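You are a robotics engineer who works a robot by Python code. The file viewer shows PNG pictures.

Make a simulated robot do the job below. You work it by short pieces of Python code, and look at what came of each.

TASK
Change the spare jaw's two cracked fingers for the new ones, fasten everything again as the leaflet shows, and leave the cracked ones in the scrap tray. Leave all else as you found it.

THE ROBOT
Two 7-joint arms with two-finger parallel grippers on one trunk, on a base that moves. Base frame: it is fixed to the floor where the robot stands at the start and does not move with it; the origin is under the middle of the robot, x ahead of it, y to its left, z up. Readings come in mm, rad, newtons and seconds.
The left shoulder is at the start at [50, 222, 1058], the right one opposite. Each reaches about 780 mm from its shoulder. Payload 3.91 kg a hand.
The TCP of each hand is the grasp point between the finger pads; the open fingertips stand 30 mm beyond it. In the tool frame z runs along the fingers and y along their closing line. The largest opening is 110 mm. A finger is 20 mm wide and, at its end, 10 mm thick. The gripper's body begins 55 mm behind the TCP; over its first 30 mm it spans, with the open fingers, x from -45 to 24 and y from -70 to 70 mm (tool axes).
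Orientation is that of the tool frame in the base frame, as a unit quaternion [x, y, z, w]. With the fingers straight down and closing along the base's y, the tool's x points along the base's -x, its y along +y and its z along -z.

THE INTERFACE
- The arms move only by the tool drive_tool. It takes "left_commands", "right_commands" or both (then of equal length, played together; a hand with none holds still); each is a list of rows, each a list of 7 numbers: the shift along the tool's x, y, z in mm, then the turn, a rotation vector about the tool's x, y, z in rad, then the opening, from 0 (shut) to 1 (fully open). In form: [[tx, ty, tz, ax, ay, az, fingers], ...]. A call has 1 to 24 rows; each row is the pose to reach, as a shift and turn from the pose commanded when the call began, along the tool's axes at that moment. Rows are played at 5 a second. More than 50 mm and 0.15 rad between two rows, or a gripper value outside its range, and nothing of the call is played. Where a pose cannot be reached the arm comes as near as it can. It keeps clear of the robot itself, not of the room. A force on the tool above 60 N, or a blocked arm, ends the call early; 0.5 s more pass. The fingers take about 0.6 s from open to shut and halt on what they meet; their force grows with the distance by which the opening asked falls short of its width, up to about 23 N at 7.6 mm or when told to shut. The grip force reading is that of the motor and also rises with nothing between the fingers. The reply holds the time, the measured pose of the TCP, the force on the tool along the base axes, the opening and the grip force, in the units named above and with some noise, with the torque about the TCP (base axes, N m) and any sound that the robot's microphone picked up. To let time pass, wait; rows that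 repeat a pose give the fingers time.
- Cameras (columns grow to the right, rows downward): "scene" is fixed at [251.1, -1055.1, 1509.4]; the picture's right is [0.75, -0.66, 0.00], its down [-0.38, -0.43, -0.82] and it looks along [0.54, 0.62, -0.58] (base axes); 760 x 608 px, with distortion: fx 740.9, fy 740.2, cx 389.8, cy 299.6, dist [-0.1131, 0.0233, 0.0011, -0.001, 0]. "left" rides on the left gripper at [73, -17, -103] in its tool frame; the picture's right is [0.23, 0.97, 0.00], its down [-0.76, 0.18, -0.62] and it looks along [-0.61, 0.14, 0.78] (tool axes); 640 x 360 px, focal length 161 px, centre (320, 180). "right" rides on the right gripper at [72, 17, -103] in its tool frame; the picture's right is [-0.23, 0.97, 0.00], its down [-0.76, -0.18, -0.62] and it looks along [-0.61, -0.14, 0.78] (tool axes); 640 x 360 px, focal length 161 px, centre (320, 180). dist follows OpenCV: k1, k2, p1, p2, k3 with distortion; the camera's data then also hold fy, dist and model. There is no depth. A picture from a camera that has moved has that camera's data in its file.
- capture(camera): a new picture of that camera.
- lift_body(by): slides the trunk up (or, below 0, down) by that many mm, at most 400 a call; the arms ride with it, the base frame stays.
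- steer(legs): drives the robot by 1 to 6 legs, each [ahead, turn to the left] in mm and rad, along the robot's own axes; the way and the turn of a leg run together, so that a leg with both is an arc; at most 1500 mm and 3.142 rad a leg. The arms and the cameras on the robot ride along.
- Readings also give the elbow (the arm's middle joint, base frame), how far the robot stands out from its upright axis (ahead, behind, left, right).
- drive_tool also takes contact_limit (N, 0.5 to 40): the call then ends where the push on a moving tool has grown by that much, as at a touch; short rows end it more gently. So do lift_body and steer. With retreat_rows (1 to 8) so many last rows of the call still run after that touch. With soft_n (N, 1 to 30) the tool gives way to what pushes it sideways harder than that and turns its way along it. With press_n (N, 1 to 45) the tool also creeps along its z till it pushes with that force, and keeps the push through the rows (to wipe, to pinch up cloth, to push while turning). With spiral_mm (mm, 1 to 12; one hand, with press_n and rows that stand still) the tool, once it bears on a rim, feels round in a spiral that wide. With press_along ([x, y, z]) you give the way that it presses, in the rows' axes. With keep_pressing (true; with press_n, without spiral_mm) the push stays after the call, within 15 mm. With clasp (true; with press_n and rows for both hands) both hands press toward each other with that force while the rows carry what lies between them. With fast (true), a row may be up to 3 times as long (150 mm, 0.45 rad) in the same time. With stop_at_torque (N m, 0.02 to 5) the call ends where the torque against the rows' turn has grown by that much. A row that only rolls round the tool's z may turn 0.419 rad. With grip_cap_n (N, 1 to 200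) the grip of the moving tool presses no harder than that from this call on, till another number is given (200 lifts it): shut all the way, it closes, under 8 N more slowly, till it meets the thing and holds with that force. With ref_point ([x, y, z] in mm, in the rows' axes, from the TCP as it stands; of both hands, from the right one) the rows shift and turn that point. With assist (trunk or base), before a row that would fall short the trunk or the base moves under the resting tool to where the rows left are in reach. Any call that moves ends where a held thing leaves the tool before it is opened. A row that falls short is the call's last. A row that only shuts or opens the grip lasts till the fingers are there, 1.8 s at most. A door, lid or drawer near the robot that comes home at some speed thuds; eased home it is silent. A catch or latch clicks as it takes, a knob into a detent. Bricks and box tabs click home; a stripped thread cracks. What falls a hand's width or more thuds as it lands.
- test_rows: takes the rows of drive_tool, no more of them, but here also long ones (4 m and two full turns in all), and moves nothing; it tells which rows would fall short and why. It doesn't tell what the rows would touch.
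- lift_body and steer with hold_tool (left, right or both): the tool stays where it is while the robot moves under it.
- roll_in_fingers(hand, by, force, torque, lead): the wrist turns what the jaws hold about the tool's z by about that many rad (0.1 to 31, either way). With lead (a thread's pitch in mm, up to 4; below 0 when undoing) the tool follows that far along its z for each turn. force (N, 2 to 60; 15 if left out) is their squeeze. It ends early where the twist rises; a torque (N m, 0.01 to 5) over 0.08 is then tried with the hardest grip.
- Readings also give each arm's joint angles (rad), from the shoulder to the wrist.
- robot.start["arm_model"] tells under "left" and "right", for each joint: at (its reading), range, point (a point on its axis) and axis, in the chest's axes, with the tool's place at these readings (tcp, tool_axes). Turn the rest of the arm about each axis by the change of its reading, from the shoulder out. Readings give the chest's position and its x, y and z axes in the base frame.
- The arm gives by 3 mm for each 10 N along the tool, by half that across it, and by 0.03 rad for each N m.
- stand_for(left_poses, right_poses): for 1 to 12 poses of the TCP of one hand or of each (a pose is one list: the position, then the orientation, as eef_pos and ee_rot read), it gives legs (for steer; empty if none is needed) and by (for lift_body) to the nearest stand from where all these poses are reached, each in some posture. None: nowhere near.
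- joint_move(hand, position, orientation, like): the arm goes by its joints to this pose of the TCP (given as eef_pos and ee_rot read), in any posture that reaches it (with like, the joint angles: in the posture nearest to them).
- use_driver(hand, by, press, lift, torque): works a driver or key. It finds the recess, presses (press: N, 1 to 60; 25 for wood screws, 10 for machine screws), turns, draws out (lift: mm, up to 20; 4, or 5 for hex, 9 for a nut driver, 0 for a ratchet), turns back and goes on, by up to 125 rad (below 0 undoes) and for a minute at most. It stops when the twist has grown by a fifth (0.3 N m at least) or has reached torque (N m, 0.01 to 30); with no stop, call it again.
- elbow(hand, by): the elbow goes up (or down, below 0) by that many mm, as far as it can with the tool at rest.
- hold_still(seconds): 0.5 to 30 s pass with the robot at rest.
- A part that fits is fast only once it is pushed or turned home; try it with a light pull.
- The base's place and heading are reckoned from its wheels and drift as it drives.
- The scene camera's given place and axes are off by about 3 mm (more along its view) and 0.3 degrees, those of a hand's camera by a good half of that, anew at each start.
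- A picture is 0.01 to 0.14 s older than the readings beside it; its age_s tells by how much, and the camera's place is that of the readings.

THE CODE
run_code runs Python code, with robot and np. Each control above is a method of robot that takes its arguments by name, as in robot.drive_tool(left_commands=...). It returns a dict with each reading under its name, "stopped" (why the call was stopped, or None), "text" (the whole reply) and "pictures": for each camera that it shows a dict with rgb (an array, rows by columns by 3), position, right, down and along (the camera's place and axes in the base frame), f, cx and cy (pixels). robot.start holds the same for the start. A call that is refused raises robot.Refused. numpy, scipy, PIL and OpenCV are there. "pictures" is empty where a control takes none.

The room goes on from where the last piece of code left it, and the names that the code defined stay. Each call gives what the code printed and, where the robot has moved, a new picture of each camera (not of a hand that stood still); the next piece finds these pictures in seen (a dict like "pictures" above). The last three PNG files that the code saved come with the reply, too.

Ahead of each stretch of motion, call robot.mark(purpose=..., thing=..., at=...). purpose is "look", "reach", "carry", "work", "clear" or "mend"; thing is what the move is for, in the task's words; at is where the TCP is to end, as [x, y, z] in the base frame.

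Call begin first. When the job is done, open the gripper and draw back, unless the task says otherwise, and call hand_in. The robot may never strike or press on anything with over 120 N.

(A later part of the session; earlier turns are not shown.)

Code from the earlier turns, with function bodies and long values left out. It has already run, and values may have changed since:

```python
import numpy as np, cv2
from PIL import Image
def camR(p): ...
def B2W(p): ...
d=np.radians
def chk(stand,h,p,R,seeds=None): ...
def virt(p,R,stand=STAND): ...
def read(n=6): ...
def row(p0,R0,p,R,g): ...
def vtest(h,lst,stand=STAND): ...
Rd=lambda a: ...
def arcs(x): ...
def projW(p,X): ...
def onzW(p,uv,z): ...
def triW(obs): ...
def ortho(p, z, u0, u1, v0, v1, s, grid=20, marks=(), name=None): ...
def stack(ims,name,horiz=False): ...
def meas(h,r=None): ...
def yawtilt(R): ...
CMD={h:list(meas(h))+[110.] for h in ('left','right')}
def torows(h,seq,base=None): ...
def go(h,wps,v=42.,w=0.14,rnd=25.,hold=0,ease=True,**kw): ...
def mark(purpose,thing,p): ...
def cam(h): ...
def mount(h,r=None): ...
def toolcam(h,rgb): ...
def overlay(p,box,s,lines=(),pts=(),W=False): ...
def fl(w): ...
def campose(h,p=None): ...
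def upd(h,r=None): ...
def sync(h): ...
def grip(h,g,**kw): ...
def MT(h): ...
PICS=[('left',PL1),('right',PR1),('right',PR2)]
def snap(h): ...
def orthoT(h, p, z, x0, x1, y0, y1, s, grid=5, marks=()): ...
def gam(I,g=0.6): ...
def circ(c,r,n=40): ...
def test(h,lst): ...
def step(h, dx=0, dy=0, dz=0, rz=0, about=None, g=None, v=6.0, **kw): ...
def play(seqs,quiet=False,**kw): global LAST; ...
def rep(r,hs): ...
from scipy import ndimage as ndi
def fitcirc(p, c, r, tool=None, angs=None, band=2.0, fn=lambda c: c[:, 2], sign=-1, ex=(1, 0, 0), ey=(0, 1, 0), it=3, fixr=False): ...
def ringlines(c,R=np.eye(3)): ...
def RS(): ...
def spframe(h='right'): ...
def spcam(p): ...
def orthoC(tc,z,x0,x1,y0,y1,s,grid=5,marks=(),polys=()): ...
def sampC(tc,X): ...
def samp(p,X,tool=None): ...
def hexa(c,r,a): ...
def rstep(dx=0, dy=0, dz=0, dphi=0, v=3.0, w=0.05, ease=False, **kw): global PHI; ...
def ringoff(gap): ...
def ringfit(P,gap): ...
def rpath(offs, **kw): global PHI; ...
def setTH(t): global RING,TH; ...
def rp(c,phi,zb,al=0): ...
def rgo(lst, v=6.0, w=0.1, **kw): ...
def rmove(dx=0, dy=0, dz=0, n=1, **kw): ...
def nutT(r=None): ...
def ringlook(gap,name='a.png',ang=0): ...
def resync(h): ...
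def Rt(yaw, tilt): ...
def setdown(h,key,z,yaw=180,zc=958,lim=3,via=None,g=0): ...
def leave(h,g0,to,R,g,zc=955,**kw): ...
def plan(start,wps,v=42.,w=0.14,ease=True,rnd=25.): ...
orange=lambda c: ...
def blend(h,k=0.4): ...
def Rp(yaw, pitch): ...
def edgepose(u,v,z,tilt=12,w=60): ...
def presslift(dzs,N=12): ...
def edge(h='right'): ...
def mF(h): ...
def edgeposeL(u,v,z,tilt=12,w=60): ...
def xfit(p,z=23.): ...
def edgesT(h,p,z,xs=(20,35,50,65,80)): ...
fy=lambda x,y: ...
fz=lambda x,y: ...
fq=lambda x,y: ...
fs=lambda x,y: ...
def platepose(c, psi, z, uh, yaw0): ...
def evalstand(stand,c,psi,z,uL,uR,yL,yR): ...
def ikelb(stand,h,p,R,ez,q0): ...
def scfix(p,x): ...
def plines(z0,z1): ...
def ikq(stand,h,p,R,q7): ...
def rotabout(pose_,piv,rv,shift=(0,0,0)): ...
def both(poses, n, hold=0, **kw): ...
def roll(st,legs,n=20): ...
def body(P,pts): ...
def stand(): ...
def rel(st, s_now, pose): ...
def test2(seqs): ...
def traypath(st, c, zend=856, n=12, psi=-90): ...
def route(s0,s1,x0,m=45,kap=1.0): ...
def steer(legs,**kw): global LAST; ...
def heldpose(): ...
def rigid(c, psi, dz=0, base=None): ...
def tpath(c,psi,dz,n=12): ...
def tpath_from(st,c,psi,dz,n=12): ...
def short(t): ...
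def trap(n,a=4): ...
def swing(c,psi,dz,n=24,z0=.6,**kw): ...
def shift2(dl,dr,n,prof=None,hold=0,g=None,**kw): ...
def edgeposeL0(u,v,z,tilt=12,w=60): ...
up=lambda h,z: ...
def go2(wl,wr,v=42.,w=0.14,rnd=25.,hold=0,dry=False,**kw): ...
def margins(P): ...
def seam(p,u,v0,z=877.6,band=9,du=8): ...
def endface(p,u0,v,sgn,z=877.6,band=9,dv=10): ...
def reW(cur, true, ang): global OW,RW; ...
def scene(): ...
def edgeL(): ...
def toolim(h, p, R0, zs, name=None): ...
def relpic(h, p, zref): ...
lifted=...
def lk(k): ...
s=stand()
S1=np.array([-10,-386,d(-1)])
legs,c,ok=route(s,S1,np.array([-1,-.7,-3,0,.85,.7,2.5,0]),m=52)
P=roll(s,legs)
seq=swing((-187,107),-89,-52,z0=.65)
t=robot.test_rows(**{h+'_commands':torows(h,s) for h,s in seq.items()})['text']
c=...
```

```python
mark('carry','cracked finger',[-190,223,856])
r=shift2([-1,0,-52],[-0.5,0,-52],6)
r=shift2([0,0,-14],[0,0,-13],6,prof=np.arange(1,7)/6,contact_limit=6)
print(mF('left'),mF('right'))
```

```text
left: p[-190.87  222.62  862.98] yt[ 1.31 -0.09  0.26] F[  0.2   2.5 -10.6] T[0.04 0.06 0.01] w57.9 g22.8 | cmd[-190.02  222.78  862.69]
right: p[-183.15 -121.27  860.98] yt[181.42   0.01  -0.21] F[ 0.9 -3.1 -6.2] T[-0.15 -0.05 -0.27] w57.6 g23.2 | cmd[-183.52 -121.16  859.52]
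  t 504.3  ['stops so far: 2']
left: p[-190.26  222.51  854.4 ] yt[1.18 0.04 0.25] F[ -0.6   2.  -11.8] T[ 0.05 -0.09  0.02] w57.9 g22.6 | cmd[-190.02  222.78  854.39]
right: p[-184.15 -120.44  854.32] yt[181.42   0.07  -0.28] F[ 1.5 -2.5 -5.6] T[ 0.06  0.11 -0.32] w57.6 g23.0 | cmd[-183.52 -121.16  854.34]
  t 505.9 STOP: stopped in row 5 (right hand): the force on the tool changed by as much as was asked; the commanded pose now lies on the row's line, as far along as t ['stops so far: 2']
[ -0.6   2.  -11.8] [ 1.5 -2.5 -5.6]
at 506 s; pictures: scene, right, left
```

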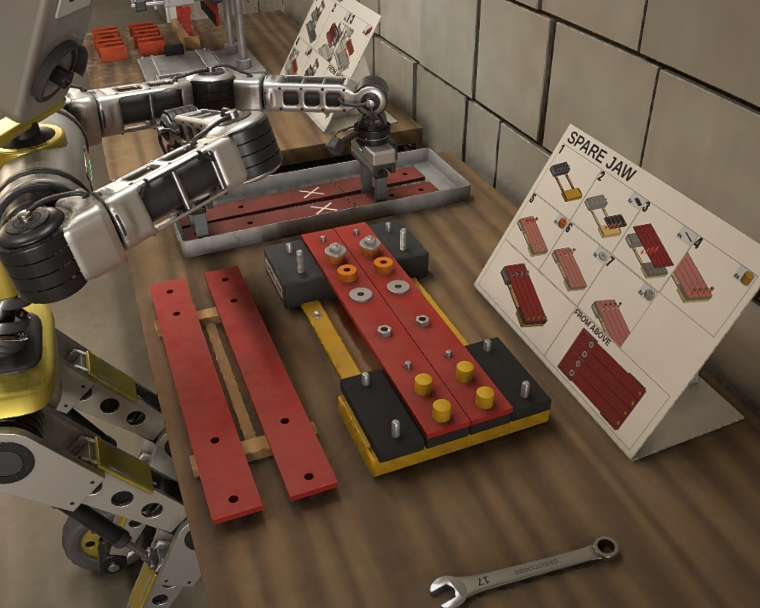

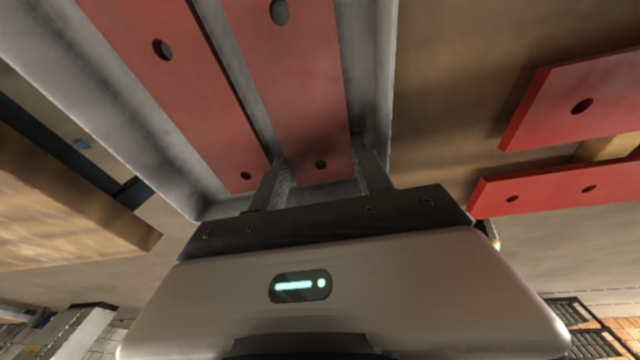

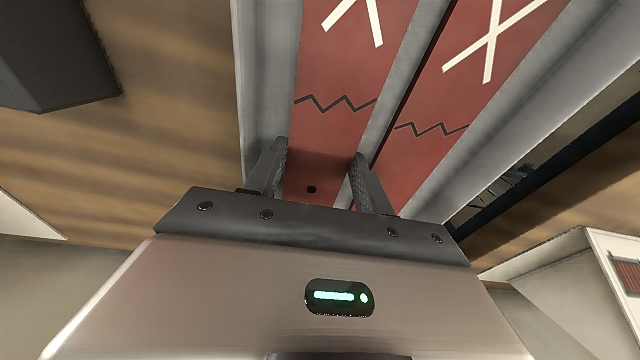

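```python
s=stand()
def P2(v,z): return {'left':(np.array([102,v,z]),Rd(90)),'right':(np.array([427,v,z]),Rd(270))}
pL,pR=CMD['left'][0].copy(),CMD['right'][0].copy()
for SA in [(230,-460),(230,-475),(230,-490),(245,-475)]:
    S=np.array([SA[0],SA[1],0.]); L=[P2(-197,920),P2(-197,868),P2(-197,950),P2(0,950),P2(0,908)]
    seq={'left':[(pL+[0,0,45],CMD['left'][1]),(pL+[0,-60,70],Rd(20))],'right':[(pR+[2,0,45],CMD['right'][1]),(np.array([50,-80,930.]),Rd(220))]}
    for q in L:
        for h in q: seq[h].append(rel(S,s,q[h]))
    print(SA,test2(seq)[:400])
for SB in [(230,-386),(230,-395),(245,-395)]:
    S=np.array([SB[0],SB[1],0.]); L=[P2(-108,920),P2(-108,868),P2(-108,950),P2(177,950),P2(177,908)]
    seq={'left':[(pL+[0,0,45],CMD['left'][1]),(pL+[0,-60,70],Rd(20))],'right':[(pR+[2,0,45],CMD['right'][1]),(np.array([50,-80,930.]),Rd(220))]}
    for q in L:
        for h in q: seq[h].append(rel(S,s,q[h]))
    print(SB,test2(seq)[:400])
```

```text
(230, -460) right hand would fall short: row 4, 5 (row 4: joint 4 at its end (1 is at the shoulder); short by 43.0 mm and 0.0 rad; another posture of the arm reaches the last pose; with assist the robot looks for a place from which the rows are in reach)
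(230, -475) every row is in reach
(230, -490) every row is in reach
(245, -475) every row is in reach
(230, -386) every row is in reach
(230, -395) every row is in reach
(245, -395) every row is in reach
at 506 s; pictures: scene
```

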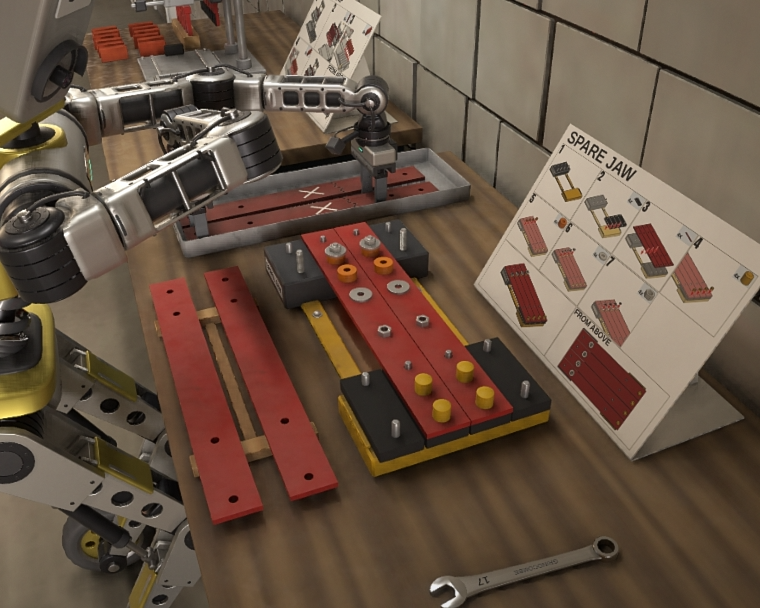

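```python
SA=np.array([228,-500,0.]); q=P2(-197,925); preL=rel(SA,s,q['left']); preR=rel(SA,s,q['right'])
wl=[(pL+[0,0,55],None,66),(preL[0],preL[1],72)]
wr=[(pR+[0,0,45],None,66),([-110,-110,925],Rd(195),72),(preR[0],preR[1],72)]
n,t=go2(wl,wr,dry=True); print(n,t)
if t.startswith('every'):
    mark('clear','cracked finger',preL[0])
    play({h:[(CMD[h][0],CMD[h][1],66)] for h in CMD})
    r=go2(wl,wr,v=42)
```

```text
14 every row is in reach
left: p[-189.61  221.12  854.47] yt[ 1.2  -0.01  0.27] F[ 1.1  1.2 -0.4] T[0.03 0.04 0.  ] w65.7 g0.0 | cmd[-190.02  222.78  854.39]
right: p[-182.15 -120.91  854.08] yt[181.34  -0.01  -0.12] F[-0.2  0.2 -0.6] T[-0.   -0.02  0.02] w65.9 g0.1 | cmd[-183.52 -121.16  854.34]
  t 507.2  ['stops so far: 2']
left: p[-133.39  -87.46  925.16] yt[89.25  0.14  0.33] F[-0.7 -0.  -0.4] T[0.01 0.   0.01] w71.7 g0.0 | cmd[-133.54  -84.86  925.  ]
right: p[190.82 -89.54 922.58] yt[269.42   0.04   0.29] F[ 0.5 -0.   0.1] T[ 0.    0.   -0.03] w71.7 g0.0 | cmd[191.44 -88.62 925.  ]
  t 510.5  ['stops so far: 2']
at 510 s; pictures: scene, right, left
```

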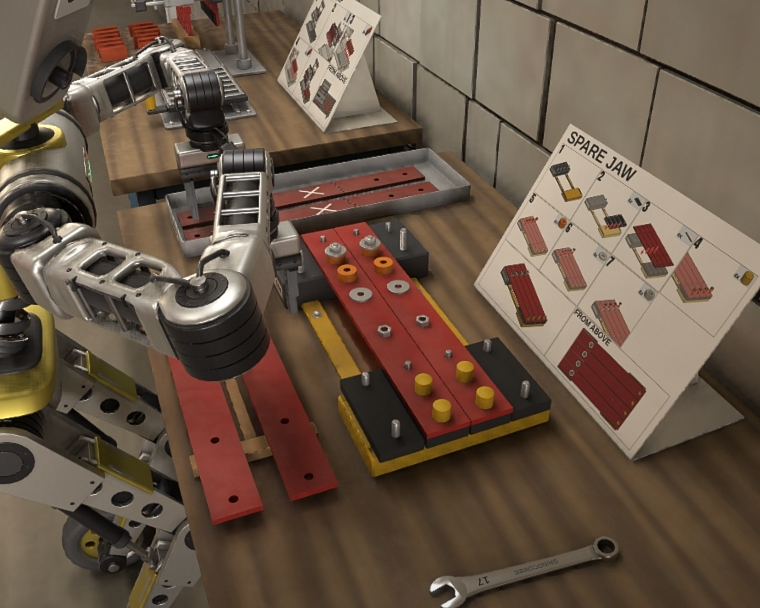

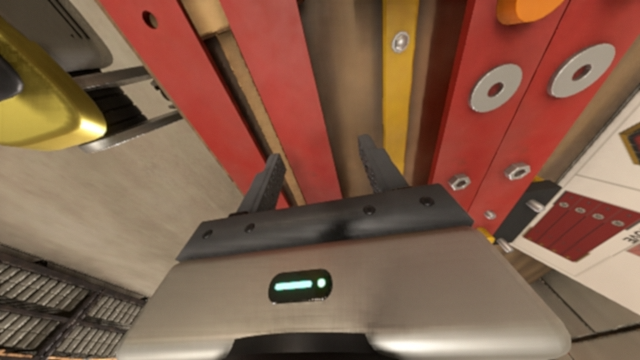

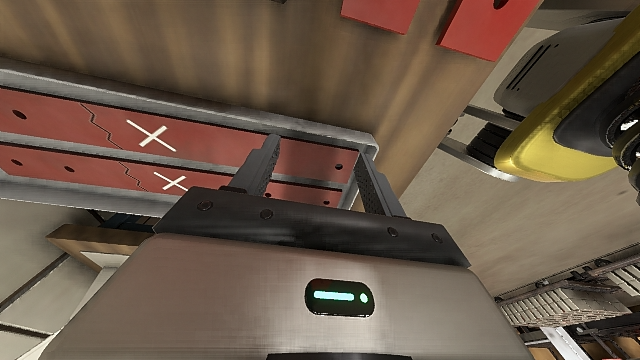

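```python
s=stand(); best=None
for x0 in ([-3.6,0,.9,-.9,2,0,.9,.9],[-1,.8,-2.5,0,-.8,-.8,1.5,0],[-3,0,-.8,-.8,2.8,0,.8,.8]):
    legs,c,ok=route(s,SA,np.array(x0,float),m=52); P=roll(s,legs)
    print(np.round(legs,2).tolist(),round(c),ok,np.round(margins(P)),P[:,1].min().round(),np.degrees(abs(P[:,2]).max()).round())
```

```text
[[-426.33, -0.0], [79.45, -0.79], [251.68, 0.0], [80.6, 0.81]] 1318 True [ 61. 114.] -817.0 46.0
[[-80.36, 0.8], [-251.01, -0.0], [-79.21, -0.79], [210.95, -0.0]] 1100 True [59. 70.] -711.0 45.0
[[-342.49, 0.0], [-79.43, -0.79], [335.65, -0.0], [80.59, 0.81]] 1318 True [ 61. 114.] -805.0 46.0
at 510 s; pictures: none, as the robot has not moved
```

```python
legs,c,ok=route(s,SA,np.array([-1,.8,-2.5,0,-.8,-.8,1.5,0],float),m=52)
mark('reach','new finger',[102,-197,868])
r=steer(legs)
pl=snap('left'); pr=snap('right')
a=ortho(pl,845,-50,190,-250,-50,3.5,20)[0]; b=ortho(pr,845,330,510,-250,-50,3.5,20)[0]
stack([a,b],'a.png',True)
a=ortho(pl,877.6,-50,190,-50,150,3.5,20)[0]; b=ortho(pr,877.6,330,510,-50,150,3.5,20)[0]
stack([a,b],'b.png',True)
```

```text
left: p[ 106.42 -204.88  924.92] yt[90.25  0.09  0.16] F[-0.5  0.  -0.6] T[-0.07 -0.    0.04] w71.7 g0.0 | cmd[ 106.42 -204.88  924.92]
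right: p[ 430.36 -201.91  923.31] yt[270.47   0.12   0.15] F[0.3 0.1 0.3] T[0. 0. 0.] w71.7 g0.0 | cmd[ 430.36 -201.91  923.31]
  t 518.0  ['stops so far: 2']
stand [ 236.  -505.3] 0.56
at 518 s; pictures: scene, right, left, a.png, b.png
```

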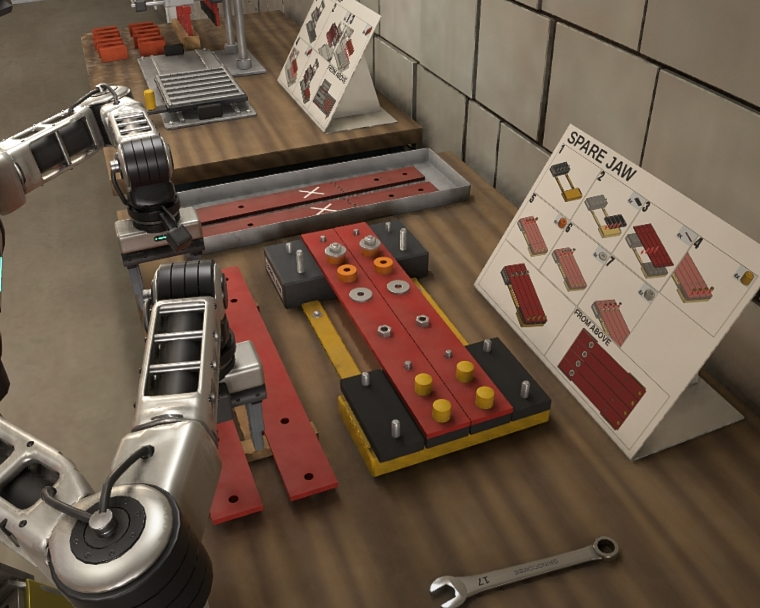

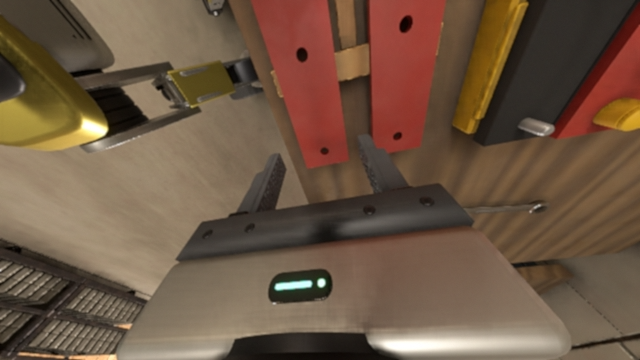

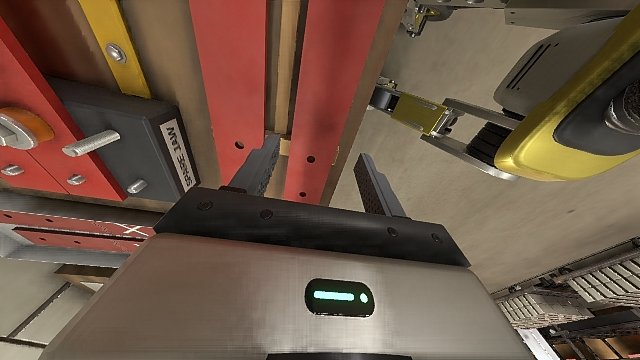

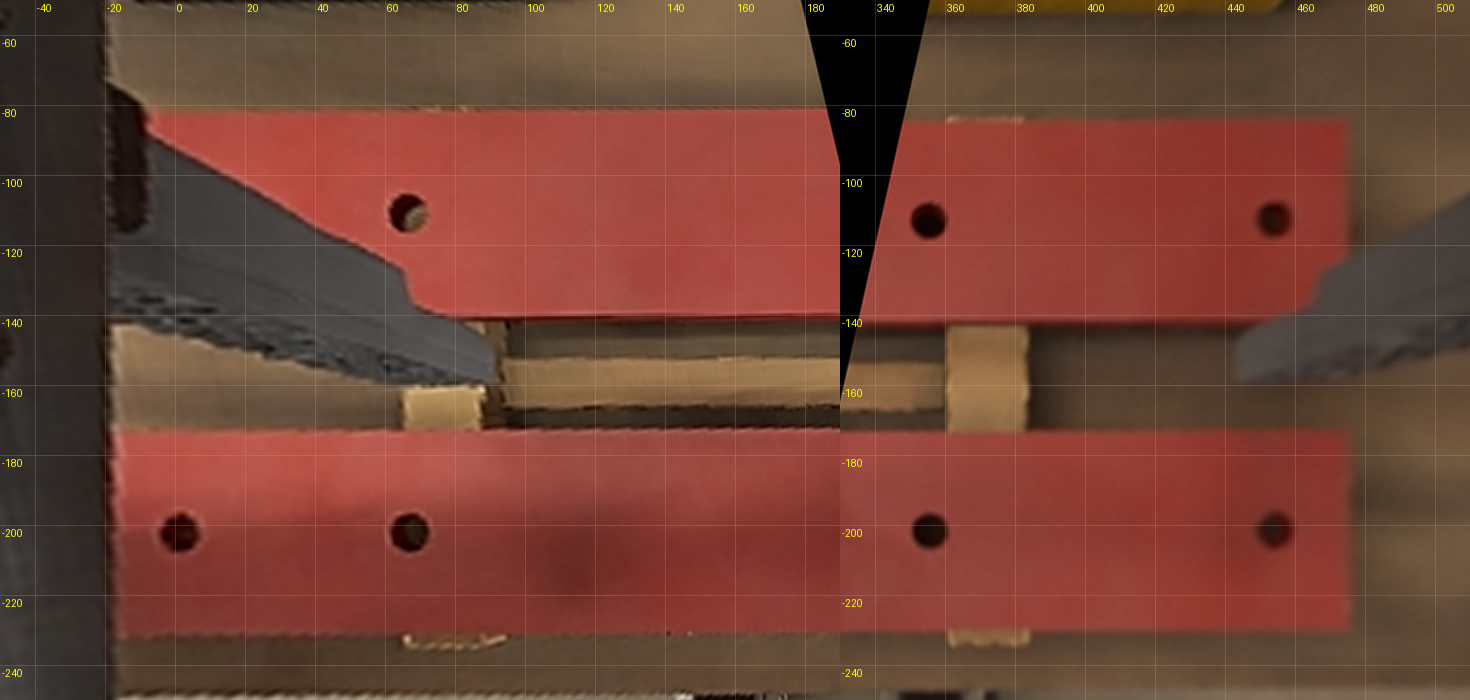

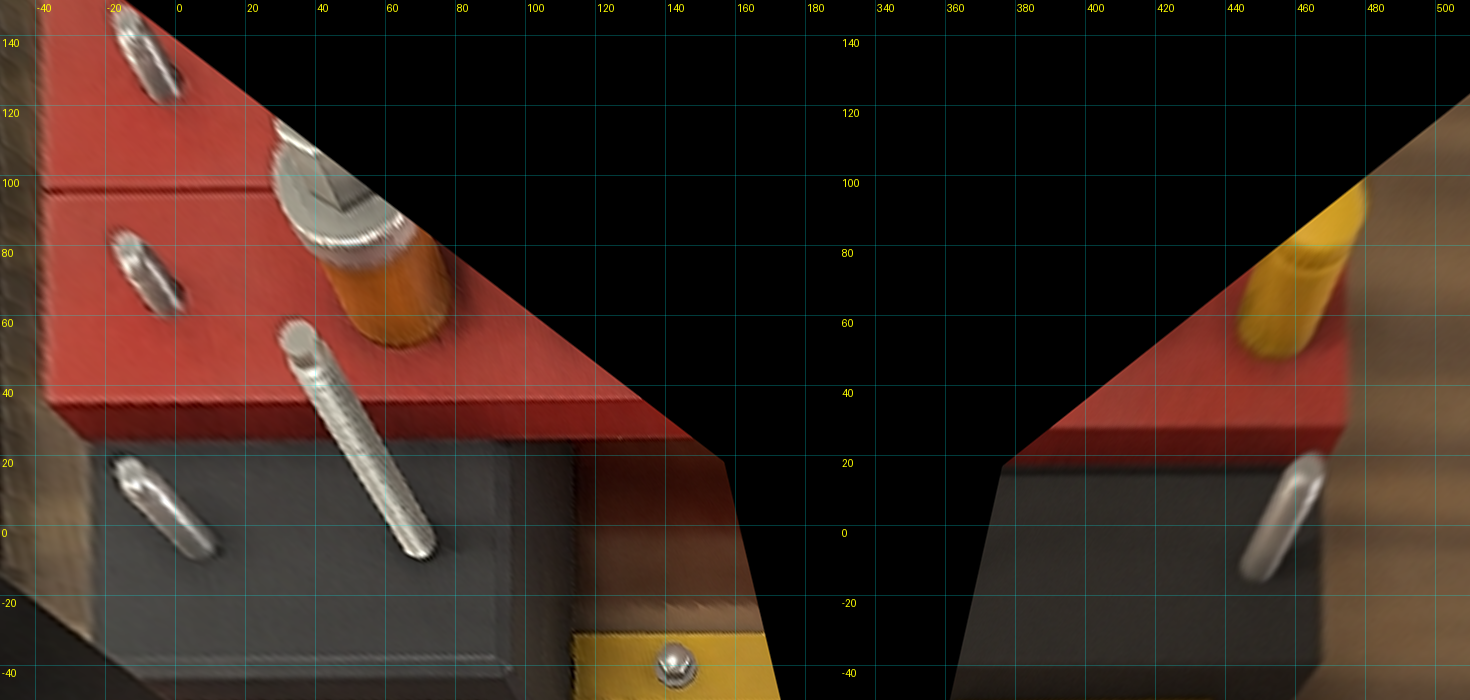

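```python
def plateT(h,p,z0,xs=(20,35,50,65,80)):
    # height (tool z) at which the plate reads 58 wide, and its centre line
    z=z0
    for _ in range(3):
        e=edgesT(h,p,z,xs); w=np.diff(e).ravel(); ok=abs(w-np.median(w))<0.8; w=w[ok].mean(); z=(z+103)*58/w-103
    e=edgesT(h,p,z,xs); w=np.diff(e).ravel(); ok=abs(w-np.median(w))<0.8; k=np.polyfit(np.array(xs)[ok],e.mean(1)[ok],1)
    return round(z,1),round(k[1],2),round(np.degrees(k[0]),2),int(ok.sum())
mark('reach','new finger',[103,-202,868])
r=go2([([103.3,-202,878],Rd(90),72)],[([428.7,-201.4,878],Rd(270),72)],v=14,hold=1)
pl=snap('left'); pr=snap('right')
print(plateT('left',pl,33),plateT('right',pr,33))
stack([orthoT('left',pl,33,-50,90,-50,50,6,10),orthoT('right',pr,33,-50,90,-50,50,6,10)],'a.png',True)
```

```text
left: p[ 103.71 -200.39  878.08] yt[90.29  0.08  0.15] F[ 0.8 -0.1  0.1] T[-0.    0.01  0.  ] w71.7 g0.0 | cmd[ 103.3 -202.   878. ]
right: p[ 429.19 -200.61  878.3 ] yt[269.99  -0.04   0.12] F[-0.3  0.1  0. ] T[0.   0.   0.01] w71.7 g0.0 | cmd[ 428.7 -201.4  878. ]
  t 519.4  ['stops so far: 2']
(np.float64(32.7), np.float64(0.73), np.float64(-0.1), 5) (np.float64(30.2), np.float64(-0.02), np.float64(-0.95), 2)
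at 519 s; pictures: scene, right, left, a.png
```

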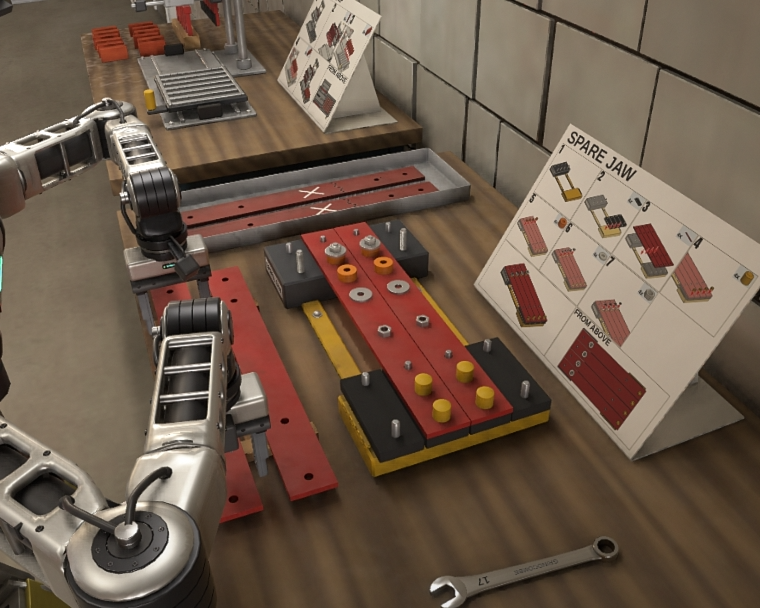

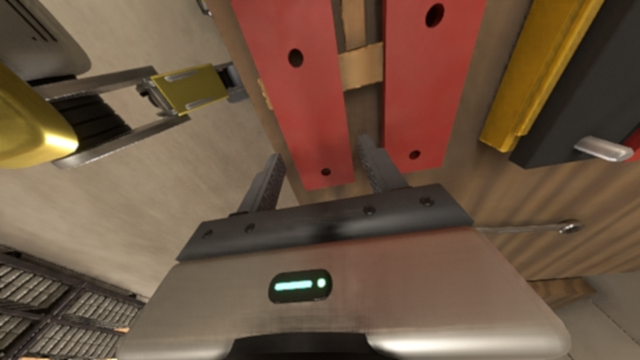

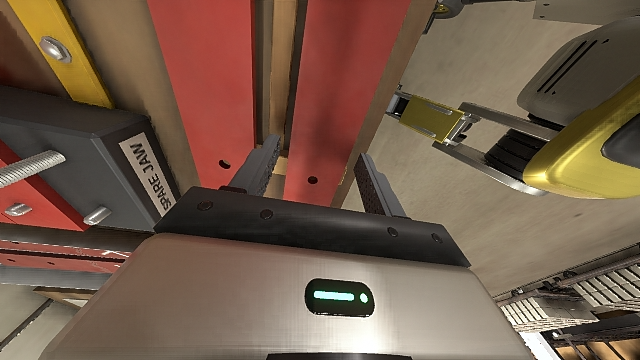

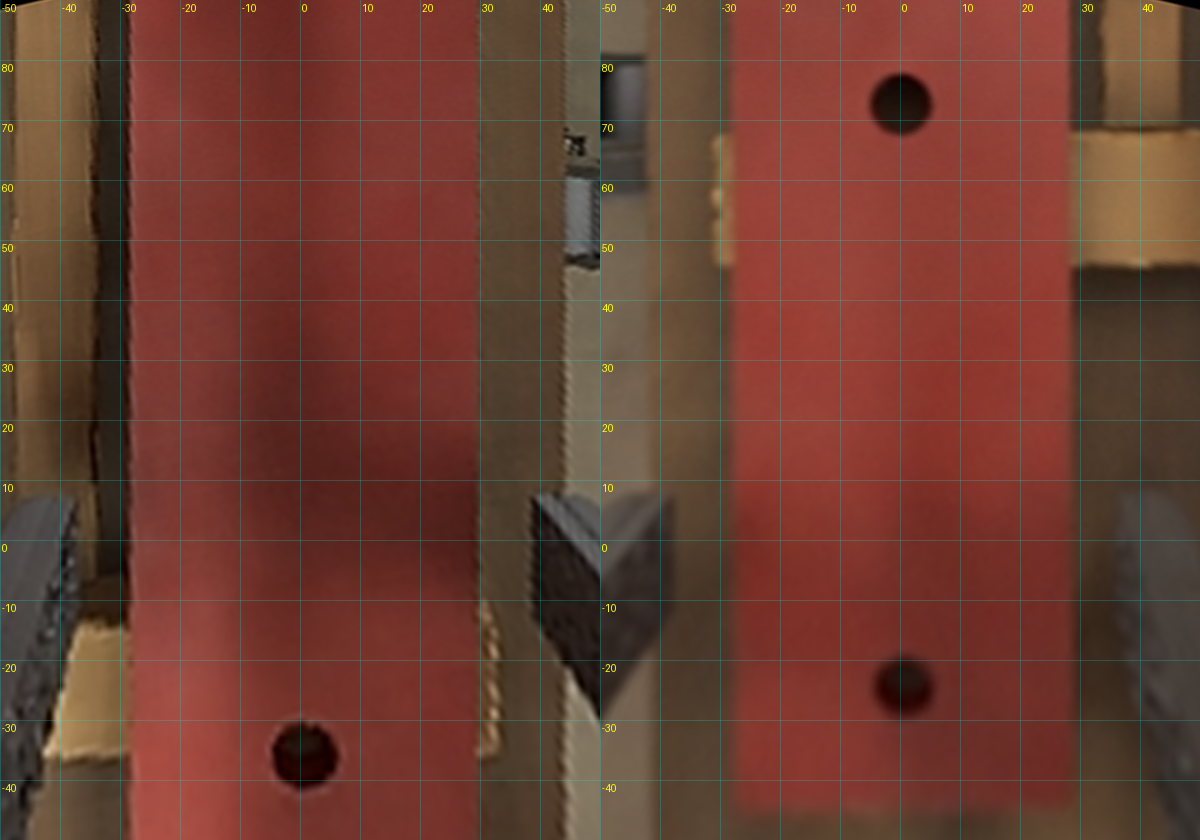

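```python
def holeT(h,p,x,y,z,r=5.5):
    return fitcirc(p,[x,y,z],r,tool=h,fn=lambda c:c[:,0],sign=1,band=2.0)
def holeW(p,u,v,z,r=5.5): return fitcirc(p,[u,v,z],r,fn=lambda c:c[:,0],sign=1,band=2.2)
prev=PICS[-3][1]; print(PICS[-3][0],B2W(prev['position']),B2W(pr['position']))
for p in (prev,pr):
    for z in (845,841):
        a=holeW(p,355.5,-201.3,z); b=holeW(p,454,-201.3,z); print(z,a,b,(b[0]-a[0])[0].round(2))
prevl=PICS[-4][1]
for z in (845,841): print(holeW(prevl,1.2,-202.2,z),holeW(prevl,66.8,-202.2,z),holeW(pl,66.8,-201.5,z))
# held cracked plates, seen by the right camera
for i in (-5,-7):
    h,p=PICS[i]
    for z in (20,):
        a=holeT(h,p,-5,0,z); b=holeT(h,p,94,0,z); print(i,h,a,b)
stack([orthoT('left',pl,30,-30,30,-60,60,7,10),orthoT('right',pr,30,-30,30,-60,60,7,10)],'a.png',True)
```

```text
right [ 356.81 -186.16 1027.3 ] [ 357.04 -182.9   981.8 ]
845 (array([ 355.77, -201.79,  845.  ]), 4.94, 0.0) (array([ 454.39, -201.53,  845.  ]), 4.89, 0.1) 98.62
841 (array([ 355.74, -202.13,  841.  ]), 5.05, 0.01) (array([ 456.52, -201.86,  841.  ]), 4.98, 0.1) 100.77
845 (array([ 356.57, -199.4 ,  845.  ]), 5.06, 0.01) (array([ 453.8 , -198.87,  845.  ]), 4.81, 0.09) 97.23
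841 (array([ 356.55, -199.87,  841.  ]), 5.21, 0.01) (array([ 456.63, -199.34,  841.  ]), 4.94, 0.09) 100.08
(array([   1.47, -202.4 ,  845.  ]), 5.36, 0.1) (array([  67.16, -202.24,  845.  ]), 5.45, 0.08) (array([  67.58, -200.57,  845.  ]), 5.42, 0.09)
(array([  -2.37, -202.7 ,  841.  ]), 5.48, 0.11) (array([  64.75, -202.54,  841.  ]), 5.56, 0.08) (array([  64.43, -201.08,  841.  ]), 5.59, 0.09)
-5 right (array([-5.66, -0.42, 20.  ]), 5.57, 0.15) (array([93.48, -0.65, 20.  ]), 5.5, 0.06)
-7 right (array([-6.52, -0.63, 20.  ]), 5.17, 0.08) (array([93.54, -0.95, 20.  ]), 5.2, 0.13)
at 519 s; pictures: a.png
```

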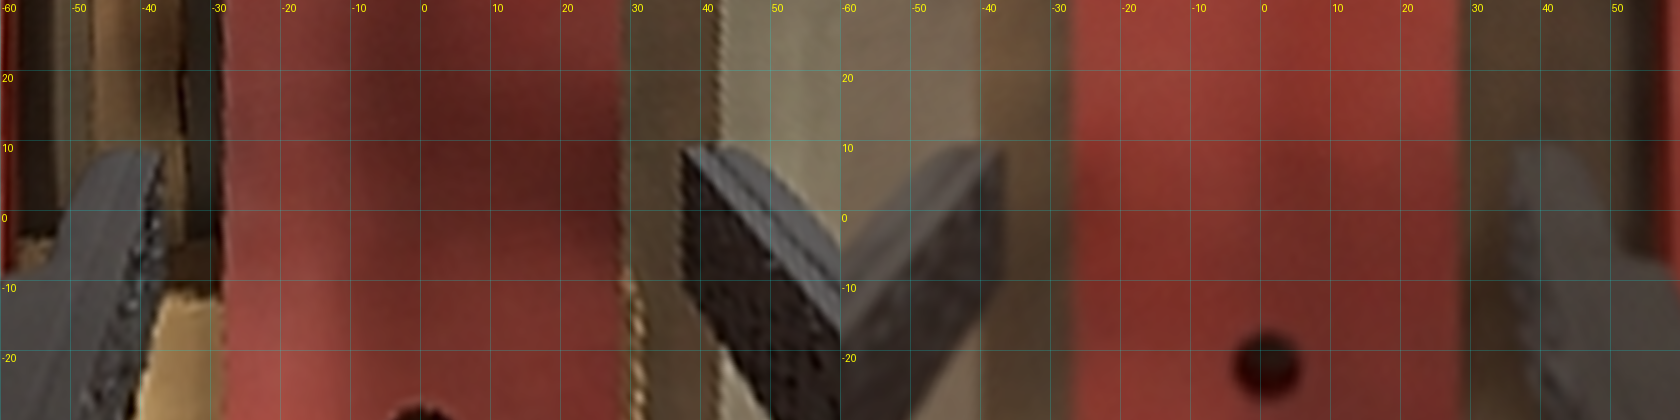

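```python
r=shift2([0,0,-10.8],[0,0,-10.8],3,hold=1)
r=play({h:[(CMD[h][0],CMD[h][1],0)] for h in CMD})
pl=snap('left'); pr=snap('right')
print(plateT('left',pl,22),plateT('right',pr,26,xs=(15,25,35,80,90)),holeT('left',pl,-35,0,22),holeT('right',pr,-24,0,26),holeT('right',pr,75,0,26))
stack([Image.fromarray(p['rgb'][110:220,240:420]).resize((900,550),Image.LANCZOS) for p in (pl,pr)],'a.png',True)
```

```text
left: p[ 102.72 -201.23  866.31] yt[90.32  0.09  0.24] F[ 0.8  0.3 -0.4] T[ 0.   -0.03  0.  ] w71.7 g0.1 | cmd[ 103.3 -202.   867.2]
right: p[ 428.3  -200.31  867.15] yt[269.92  -0.04   0.2 ] F[-0.2  0.2  1. ] T[ 0.   -0.01  0.03] w71.7 g0.0 | cmd[ 428.7 -201.4  867.2]
  t 520.4  ['stops so far: 2']
left: p[ 103.38 -200.99  867.05] yt[89.88 -0.02  0.1 ] F[-0.7 -0.1  0.2] T[-0.04  0.02 -0.02] w57.9 g22.6 | cmd[ 103.3 -202.   867.2]
right: p[ 428.3  -200.41  867.19] yt[269.92  -0.04   0.27] F[ 0.3 -0.4 -0.5] T[ 0.01  0.01 -0.01] w57.9 g23.1 | cmd[ 428.7 -201.4  867.2]
  t 521.3  ['stops so far: 2']
(np.float64(22.1), np.float64(0.17), np.float64(-0.27), 5) (np.float64(25.3), np.float64(-0.65), np.float64(-0.25), 5) (array([-36.19,   0.5 ,  22.  ]), 5.42, 0.09) (array([-28.53,  -0.57,  26.  ]), 5.09, 0.07) (array([72.02, -1.06, 26.  ]), 5.24, 0.08)
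at 521 s; pictures: scene, right, left, a.png
```

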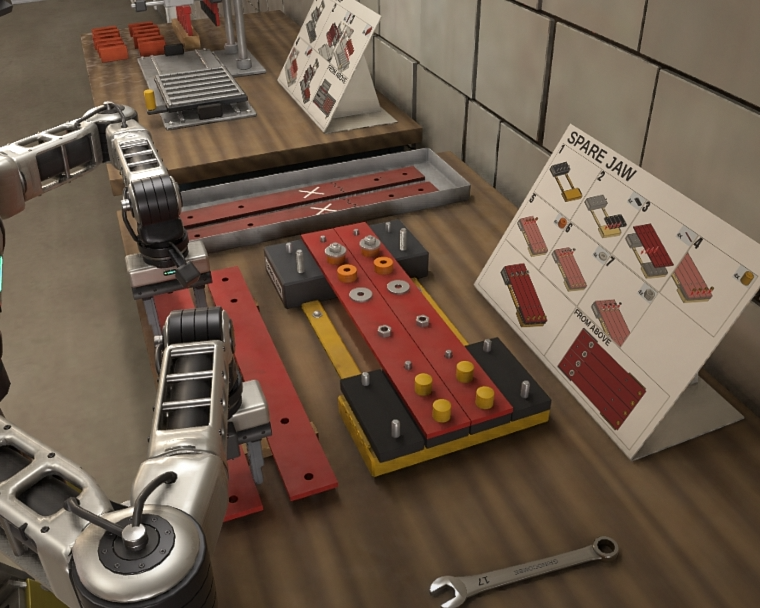

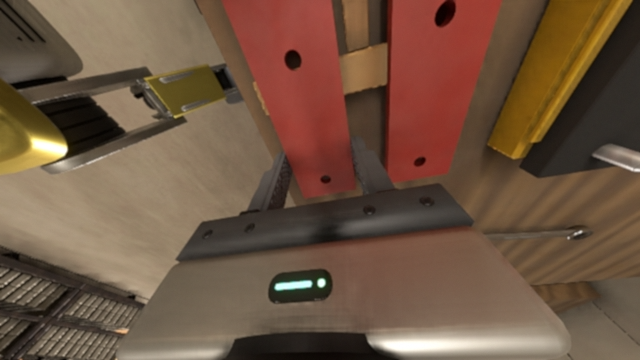

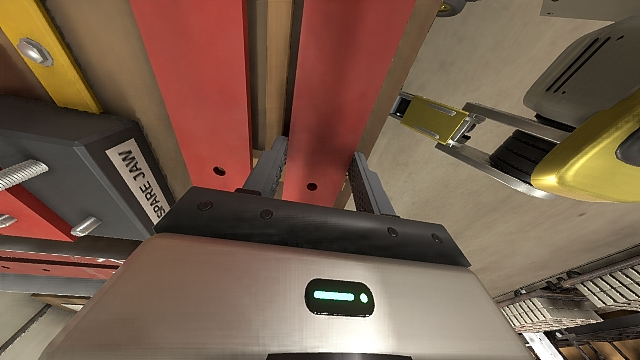

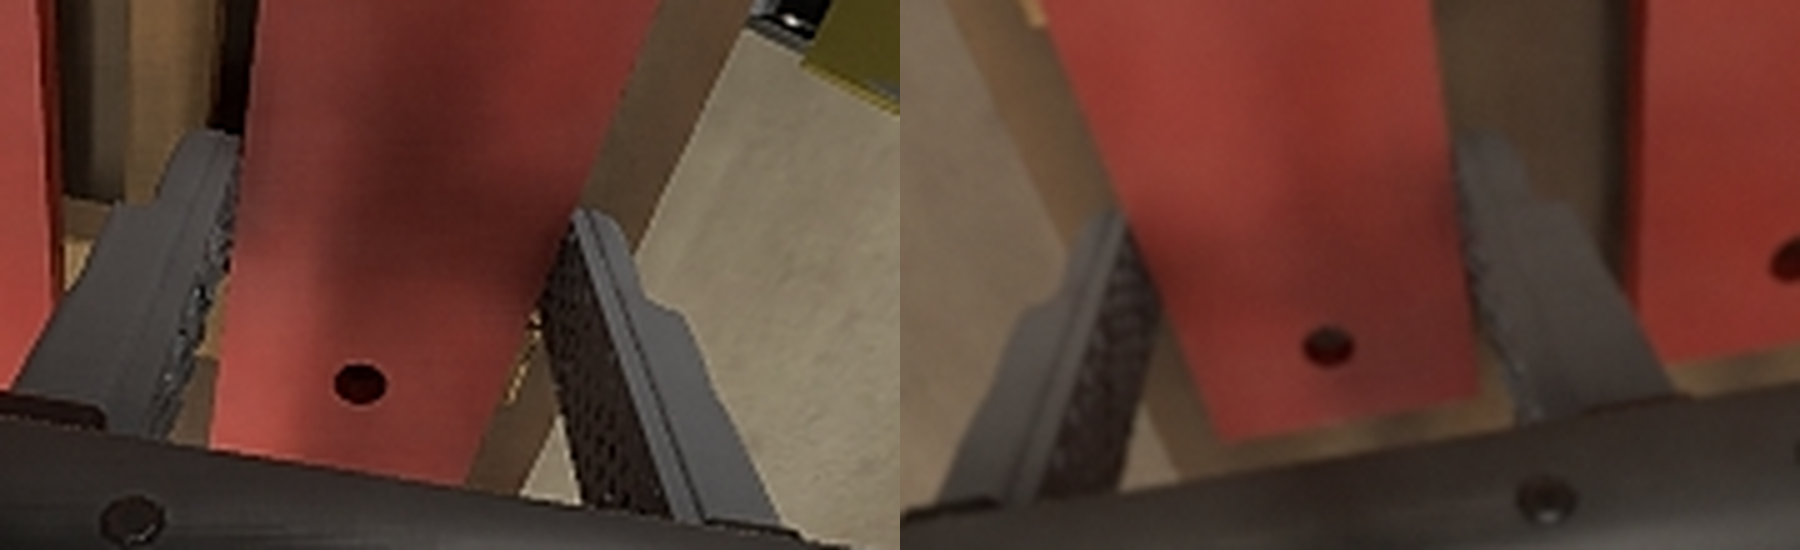

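```python
def path2(wps,v=30.,rnd=20.,hold=1,extra=None,**kw):
    # both hands by the same offsets (a list of W shifts from here); extra: per-hand shift blended in at the start
    s=plan([np.zeros(3),np.eye(3),0],[(np.array(w,float),) for w in wps],v,0.14,True,rnd); s=s+[s[-1]]*hold
    ex=extra or {}; return play({h:[(CMD[h][0]+x[0]+np.array(ex.get(h,(0,0,0)))*min(1,(i+1)/3),CMD[h][1],CMD[h][2]) for i,x in enumerate(s)] for h in CMD},**kw)
mark('carry','new finger',[102,0,908])
r=path2([[0,0,55],[0,45,82],[0,112,82]],v=22,extra={'left':(0,0,2.5)})
pl=snap('left'); pr=snap('right'); print(mF('left'),mF('right'))
print(plateT('left',pl,22),plateT('right',pr,26,xs=(15,25,35,80,90)),holeT('left',pl,-36,0,22),holeT('right',pr,-28,0,25.3),holeT('right',pr,72,0,25.3))
a=ortho(pl,909+1.7,20,200,-40,100,5,10)[0]; b=ortho(pr,886-2.4,330,490,-40,100,5,10)[0]
stack([a,b],'a.png',True)
```

```text
left: p[103.35 -89.07 948.21] yt[90.1   0.16 -0.07] F[  2.1   0.4 -10.7] T[ 0.01 -0.04  0.13] w57.9 g22.9 | cmd[103.3 -90.  951.7]
right: p[428.47 -87.78 947.47] yt[270.22  -0.39  -0.1 ] F[-2.4 -1.2 -5.9] T[0.03 0.04 0.09] w57.9 g22.8 | cmd[428.7 -89.4 949.2]
  t 523.5  ['stops so far: 2']
[  2.1   0.4 -10.7] [-2.4 -1.2 -5.9]
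(np.float64(23.0), np.float64(0.26), np.float64(-0.27), 5) (np.float64(25.9), np.float64(-0.61), np.float64(-0.25), 5) (array([-36.26,   0.44,  22.  ]), 5.45, 0.09) (array([-27.9 ,  -0.54,  25.3 ]), 5.16, 0.07) (array([72.06, -0.78, 25.3 ]), 5.44, 0.01)
at 524 s; pictures: scene, right, left, a.png
```

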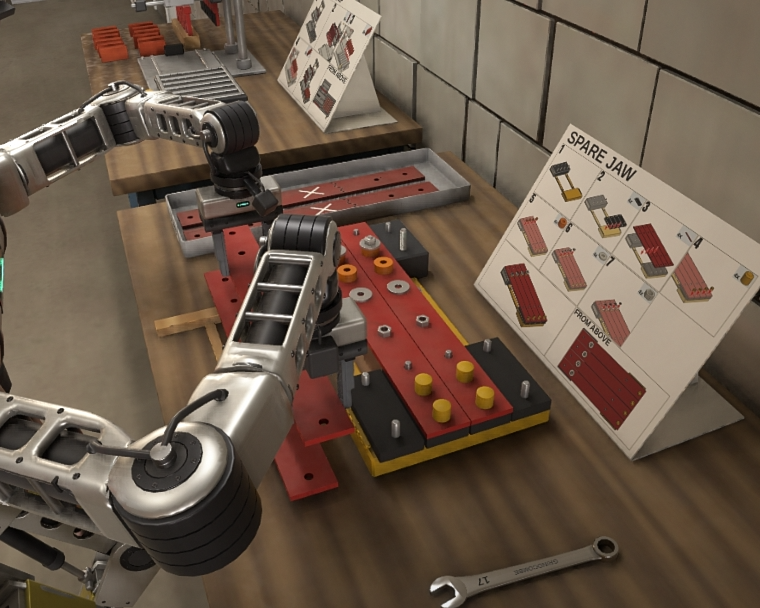

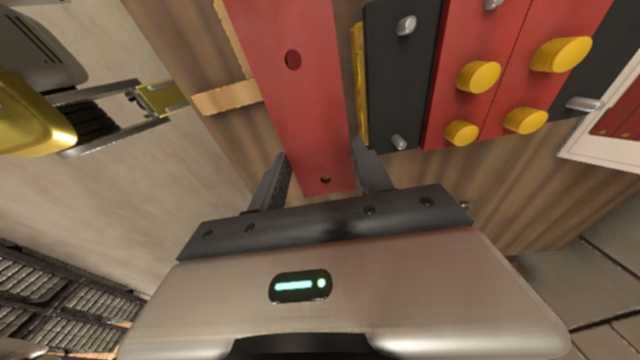

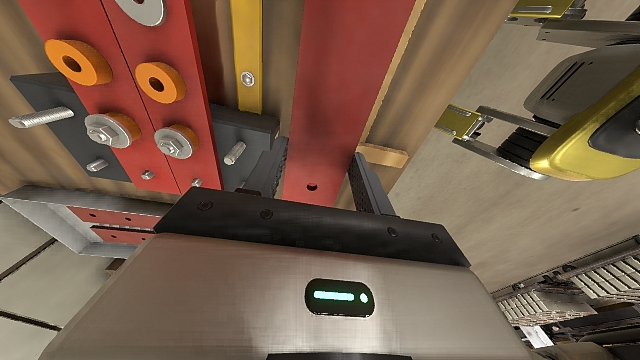

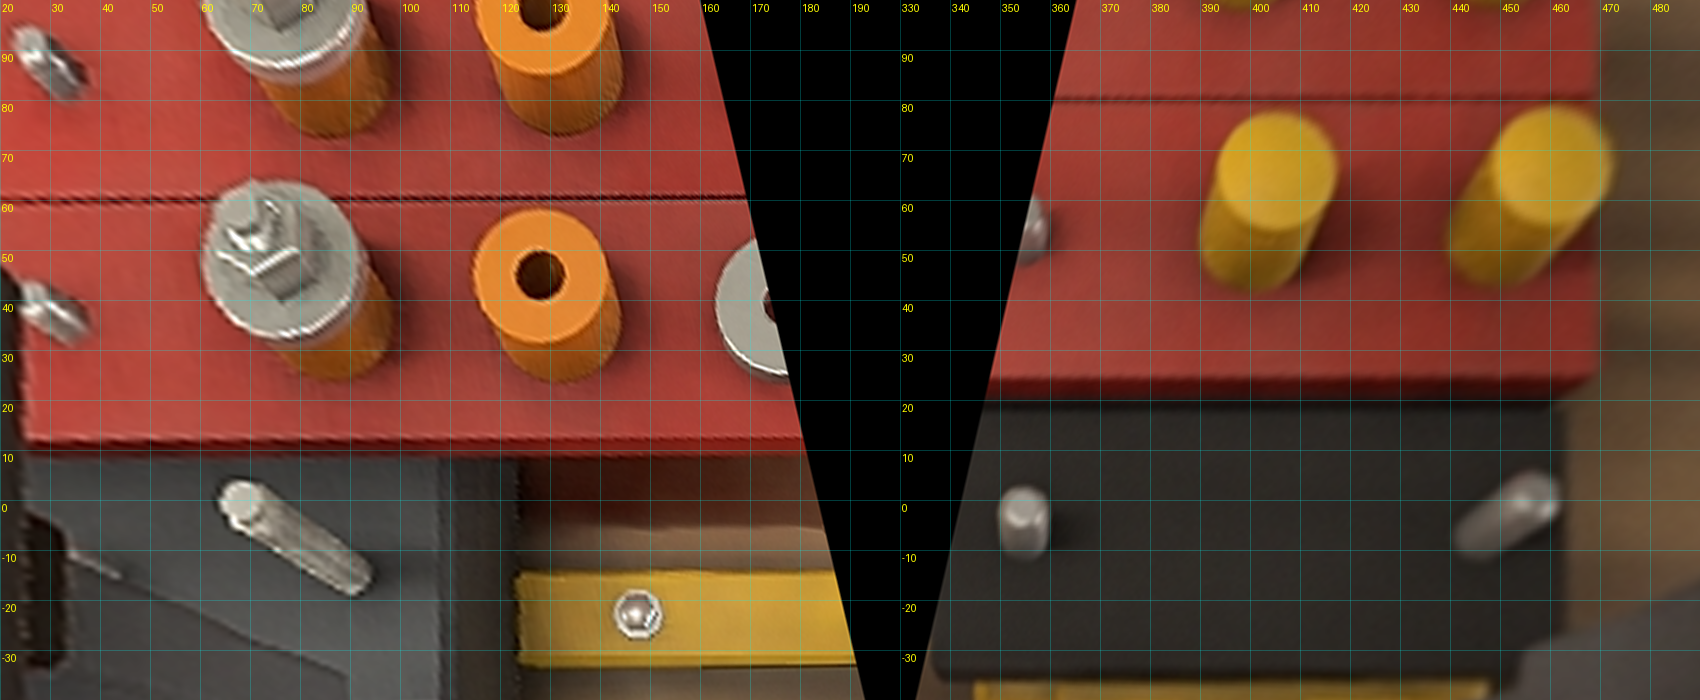

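```python
def T2W(h,p,x):
    t,Rm=MT(h); R=camR(p)@Rm.T; return B2W(p['position']-R@t+R@np.array(x,float))
lum=lambda c:c.mean(1); blue=lambda c:c[:,2]; green=lambda c:c[:,1]
def edgev(p,u,v0,z,sgn,band=4,du=10,fn=lambda c:c[:,0]):
    vs=np.linspace(v0-band,v0+band,int(band*20)+1); us=np.linspace(u-du,u+du,11)
    X=np.array([[a,b,z] for a in us for b in vs]); c=fn(samp(p,X)).reshape(len(us),-1).mean(0)
    g=np.gradient(ndi.gaussian_filter1d(c,4))*sgn; return vs[g.argmax()]
print('L hole',T2W('left',pl,[-36.3,0.44,23-0.0]),holeT('left',pl,-37,0,23), 'cam',B2W(pl['position']))
print('R holes',T2W('right',pr,[-28.3,-0.55,25.6]),T2W('right',pr,[72.06,-0.8,25.6]),'cam',B2W(pr['position']))
for z in (877.6,879.3,881):
    print('L',z,[round(edgev(pl,u,30,z,1),1) for u in (20,100,150)],[round(seam(pl,u,88.5,z,5),1) for u in (15,100,150)],[round(seam(pl,u,147.8,z,6),1) for u in (10,98,150)])
for z in (873.5,875.2,877.6):
    print('R',z,[round(edgev(pr,u,30,z,1),1) for u in (375,425)],[round(seam(pr,u,88.5,z,5),1) for u in (375,428)],endface(pr,472,35,1,z,5,3))
for z in (896.5,898.2,900):
    print(z,fitcirc(pl,[66,59,z],17,fn=blue,sign=-1,band=3),fitcirc(pl,[66,118,z],17,fn=blue,sign=-1,band=3))
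a=ortho(pl,910.7,55,85,-15,15,20,5)[0]; b=ortho(pr,883.6,340,370,-15,15,20,5)[0]; c=ortho(pr,890.1,438,468,-15,15,20,5)[0]
stack([a,b,c],'a.png',True)
```

```text
L hole [ 67.16 -88.92 925.22] (array([-37.12,   0.57,  23.  ]), 5.5, 0.09) cam [ 175.38  -71.63 1052.5 ]
R holes [456.03 -88.39 921.15] [355.68 -89.03 921.83] cam [ 356.34  -71.11 1050.8 ]
L 877.6 [np.float64(31.5), np.float64(31.9), np.float64(32.1)] [np.float64(90.6), np.float64(91.1), np.float64(91.3)] [np.float64(151.3), np.float64(151.5), np.float64(152.1)]
L 879.3 [np.float64(30.5), np.float64(30.9), np.float64(31.1)] [np.float64(89.0), np.float64(89.4), np.float64(89.7)] [np.float64(149.1), np.float64(149.3), np.float64(149.9)]
L 881 [np.float64(29.5), np.float64(29.9), np.float64(30.1)] [np.float64(87.4), np.float64(87.9), np.float64(88.2)] [np.float64(147.0), np.float64(147.2), np.float64(147.8)]
R 873.5 [np.float64(30.2), np.float64(30.2)] [np.float64(89.2), np.float64(89.4)] 476.2
R 875.2 [np.float64(29.2), np.float64(29.3)] [np.float64(87.6), np.float64(87.8)] 475.5
R 877.6 [np.float64(27.8), np.float64(27.9)] [np.float64(85.5), np.float64(85.7)] 473.9
896.5 (array([ 66.24,  60.13, 896.5 ]), 17.26, 0.14) (array([ 65.94, 119.59, 896.5 ]), 17.3, 0.22)
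898.2 (array([ 67.43,  58.69, 898.2 ]), 17.08, 0.13) (array([ 67.11, 117.53, 898.2 ]), 17.15, 0.22)
900 (array([ 68.7 ,  57.17, 900.  ]), 16.87, 0.14) (array([ 68.39, 115.31, 900.  ]), 16.95, 0.19)
at 524 s; pictures: a.png
```

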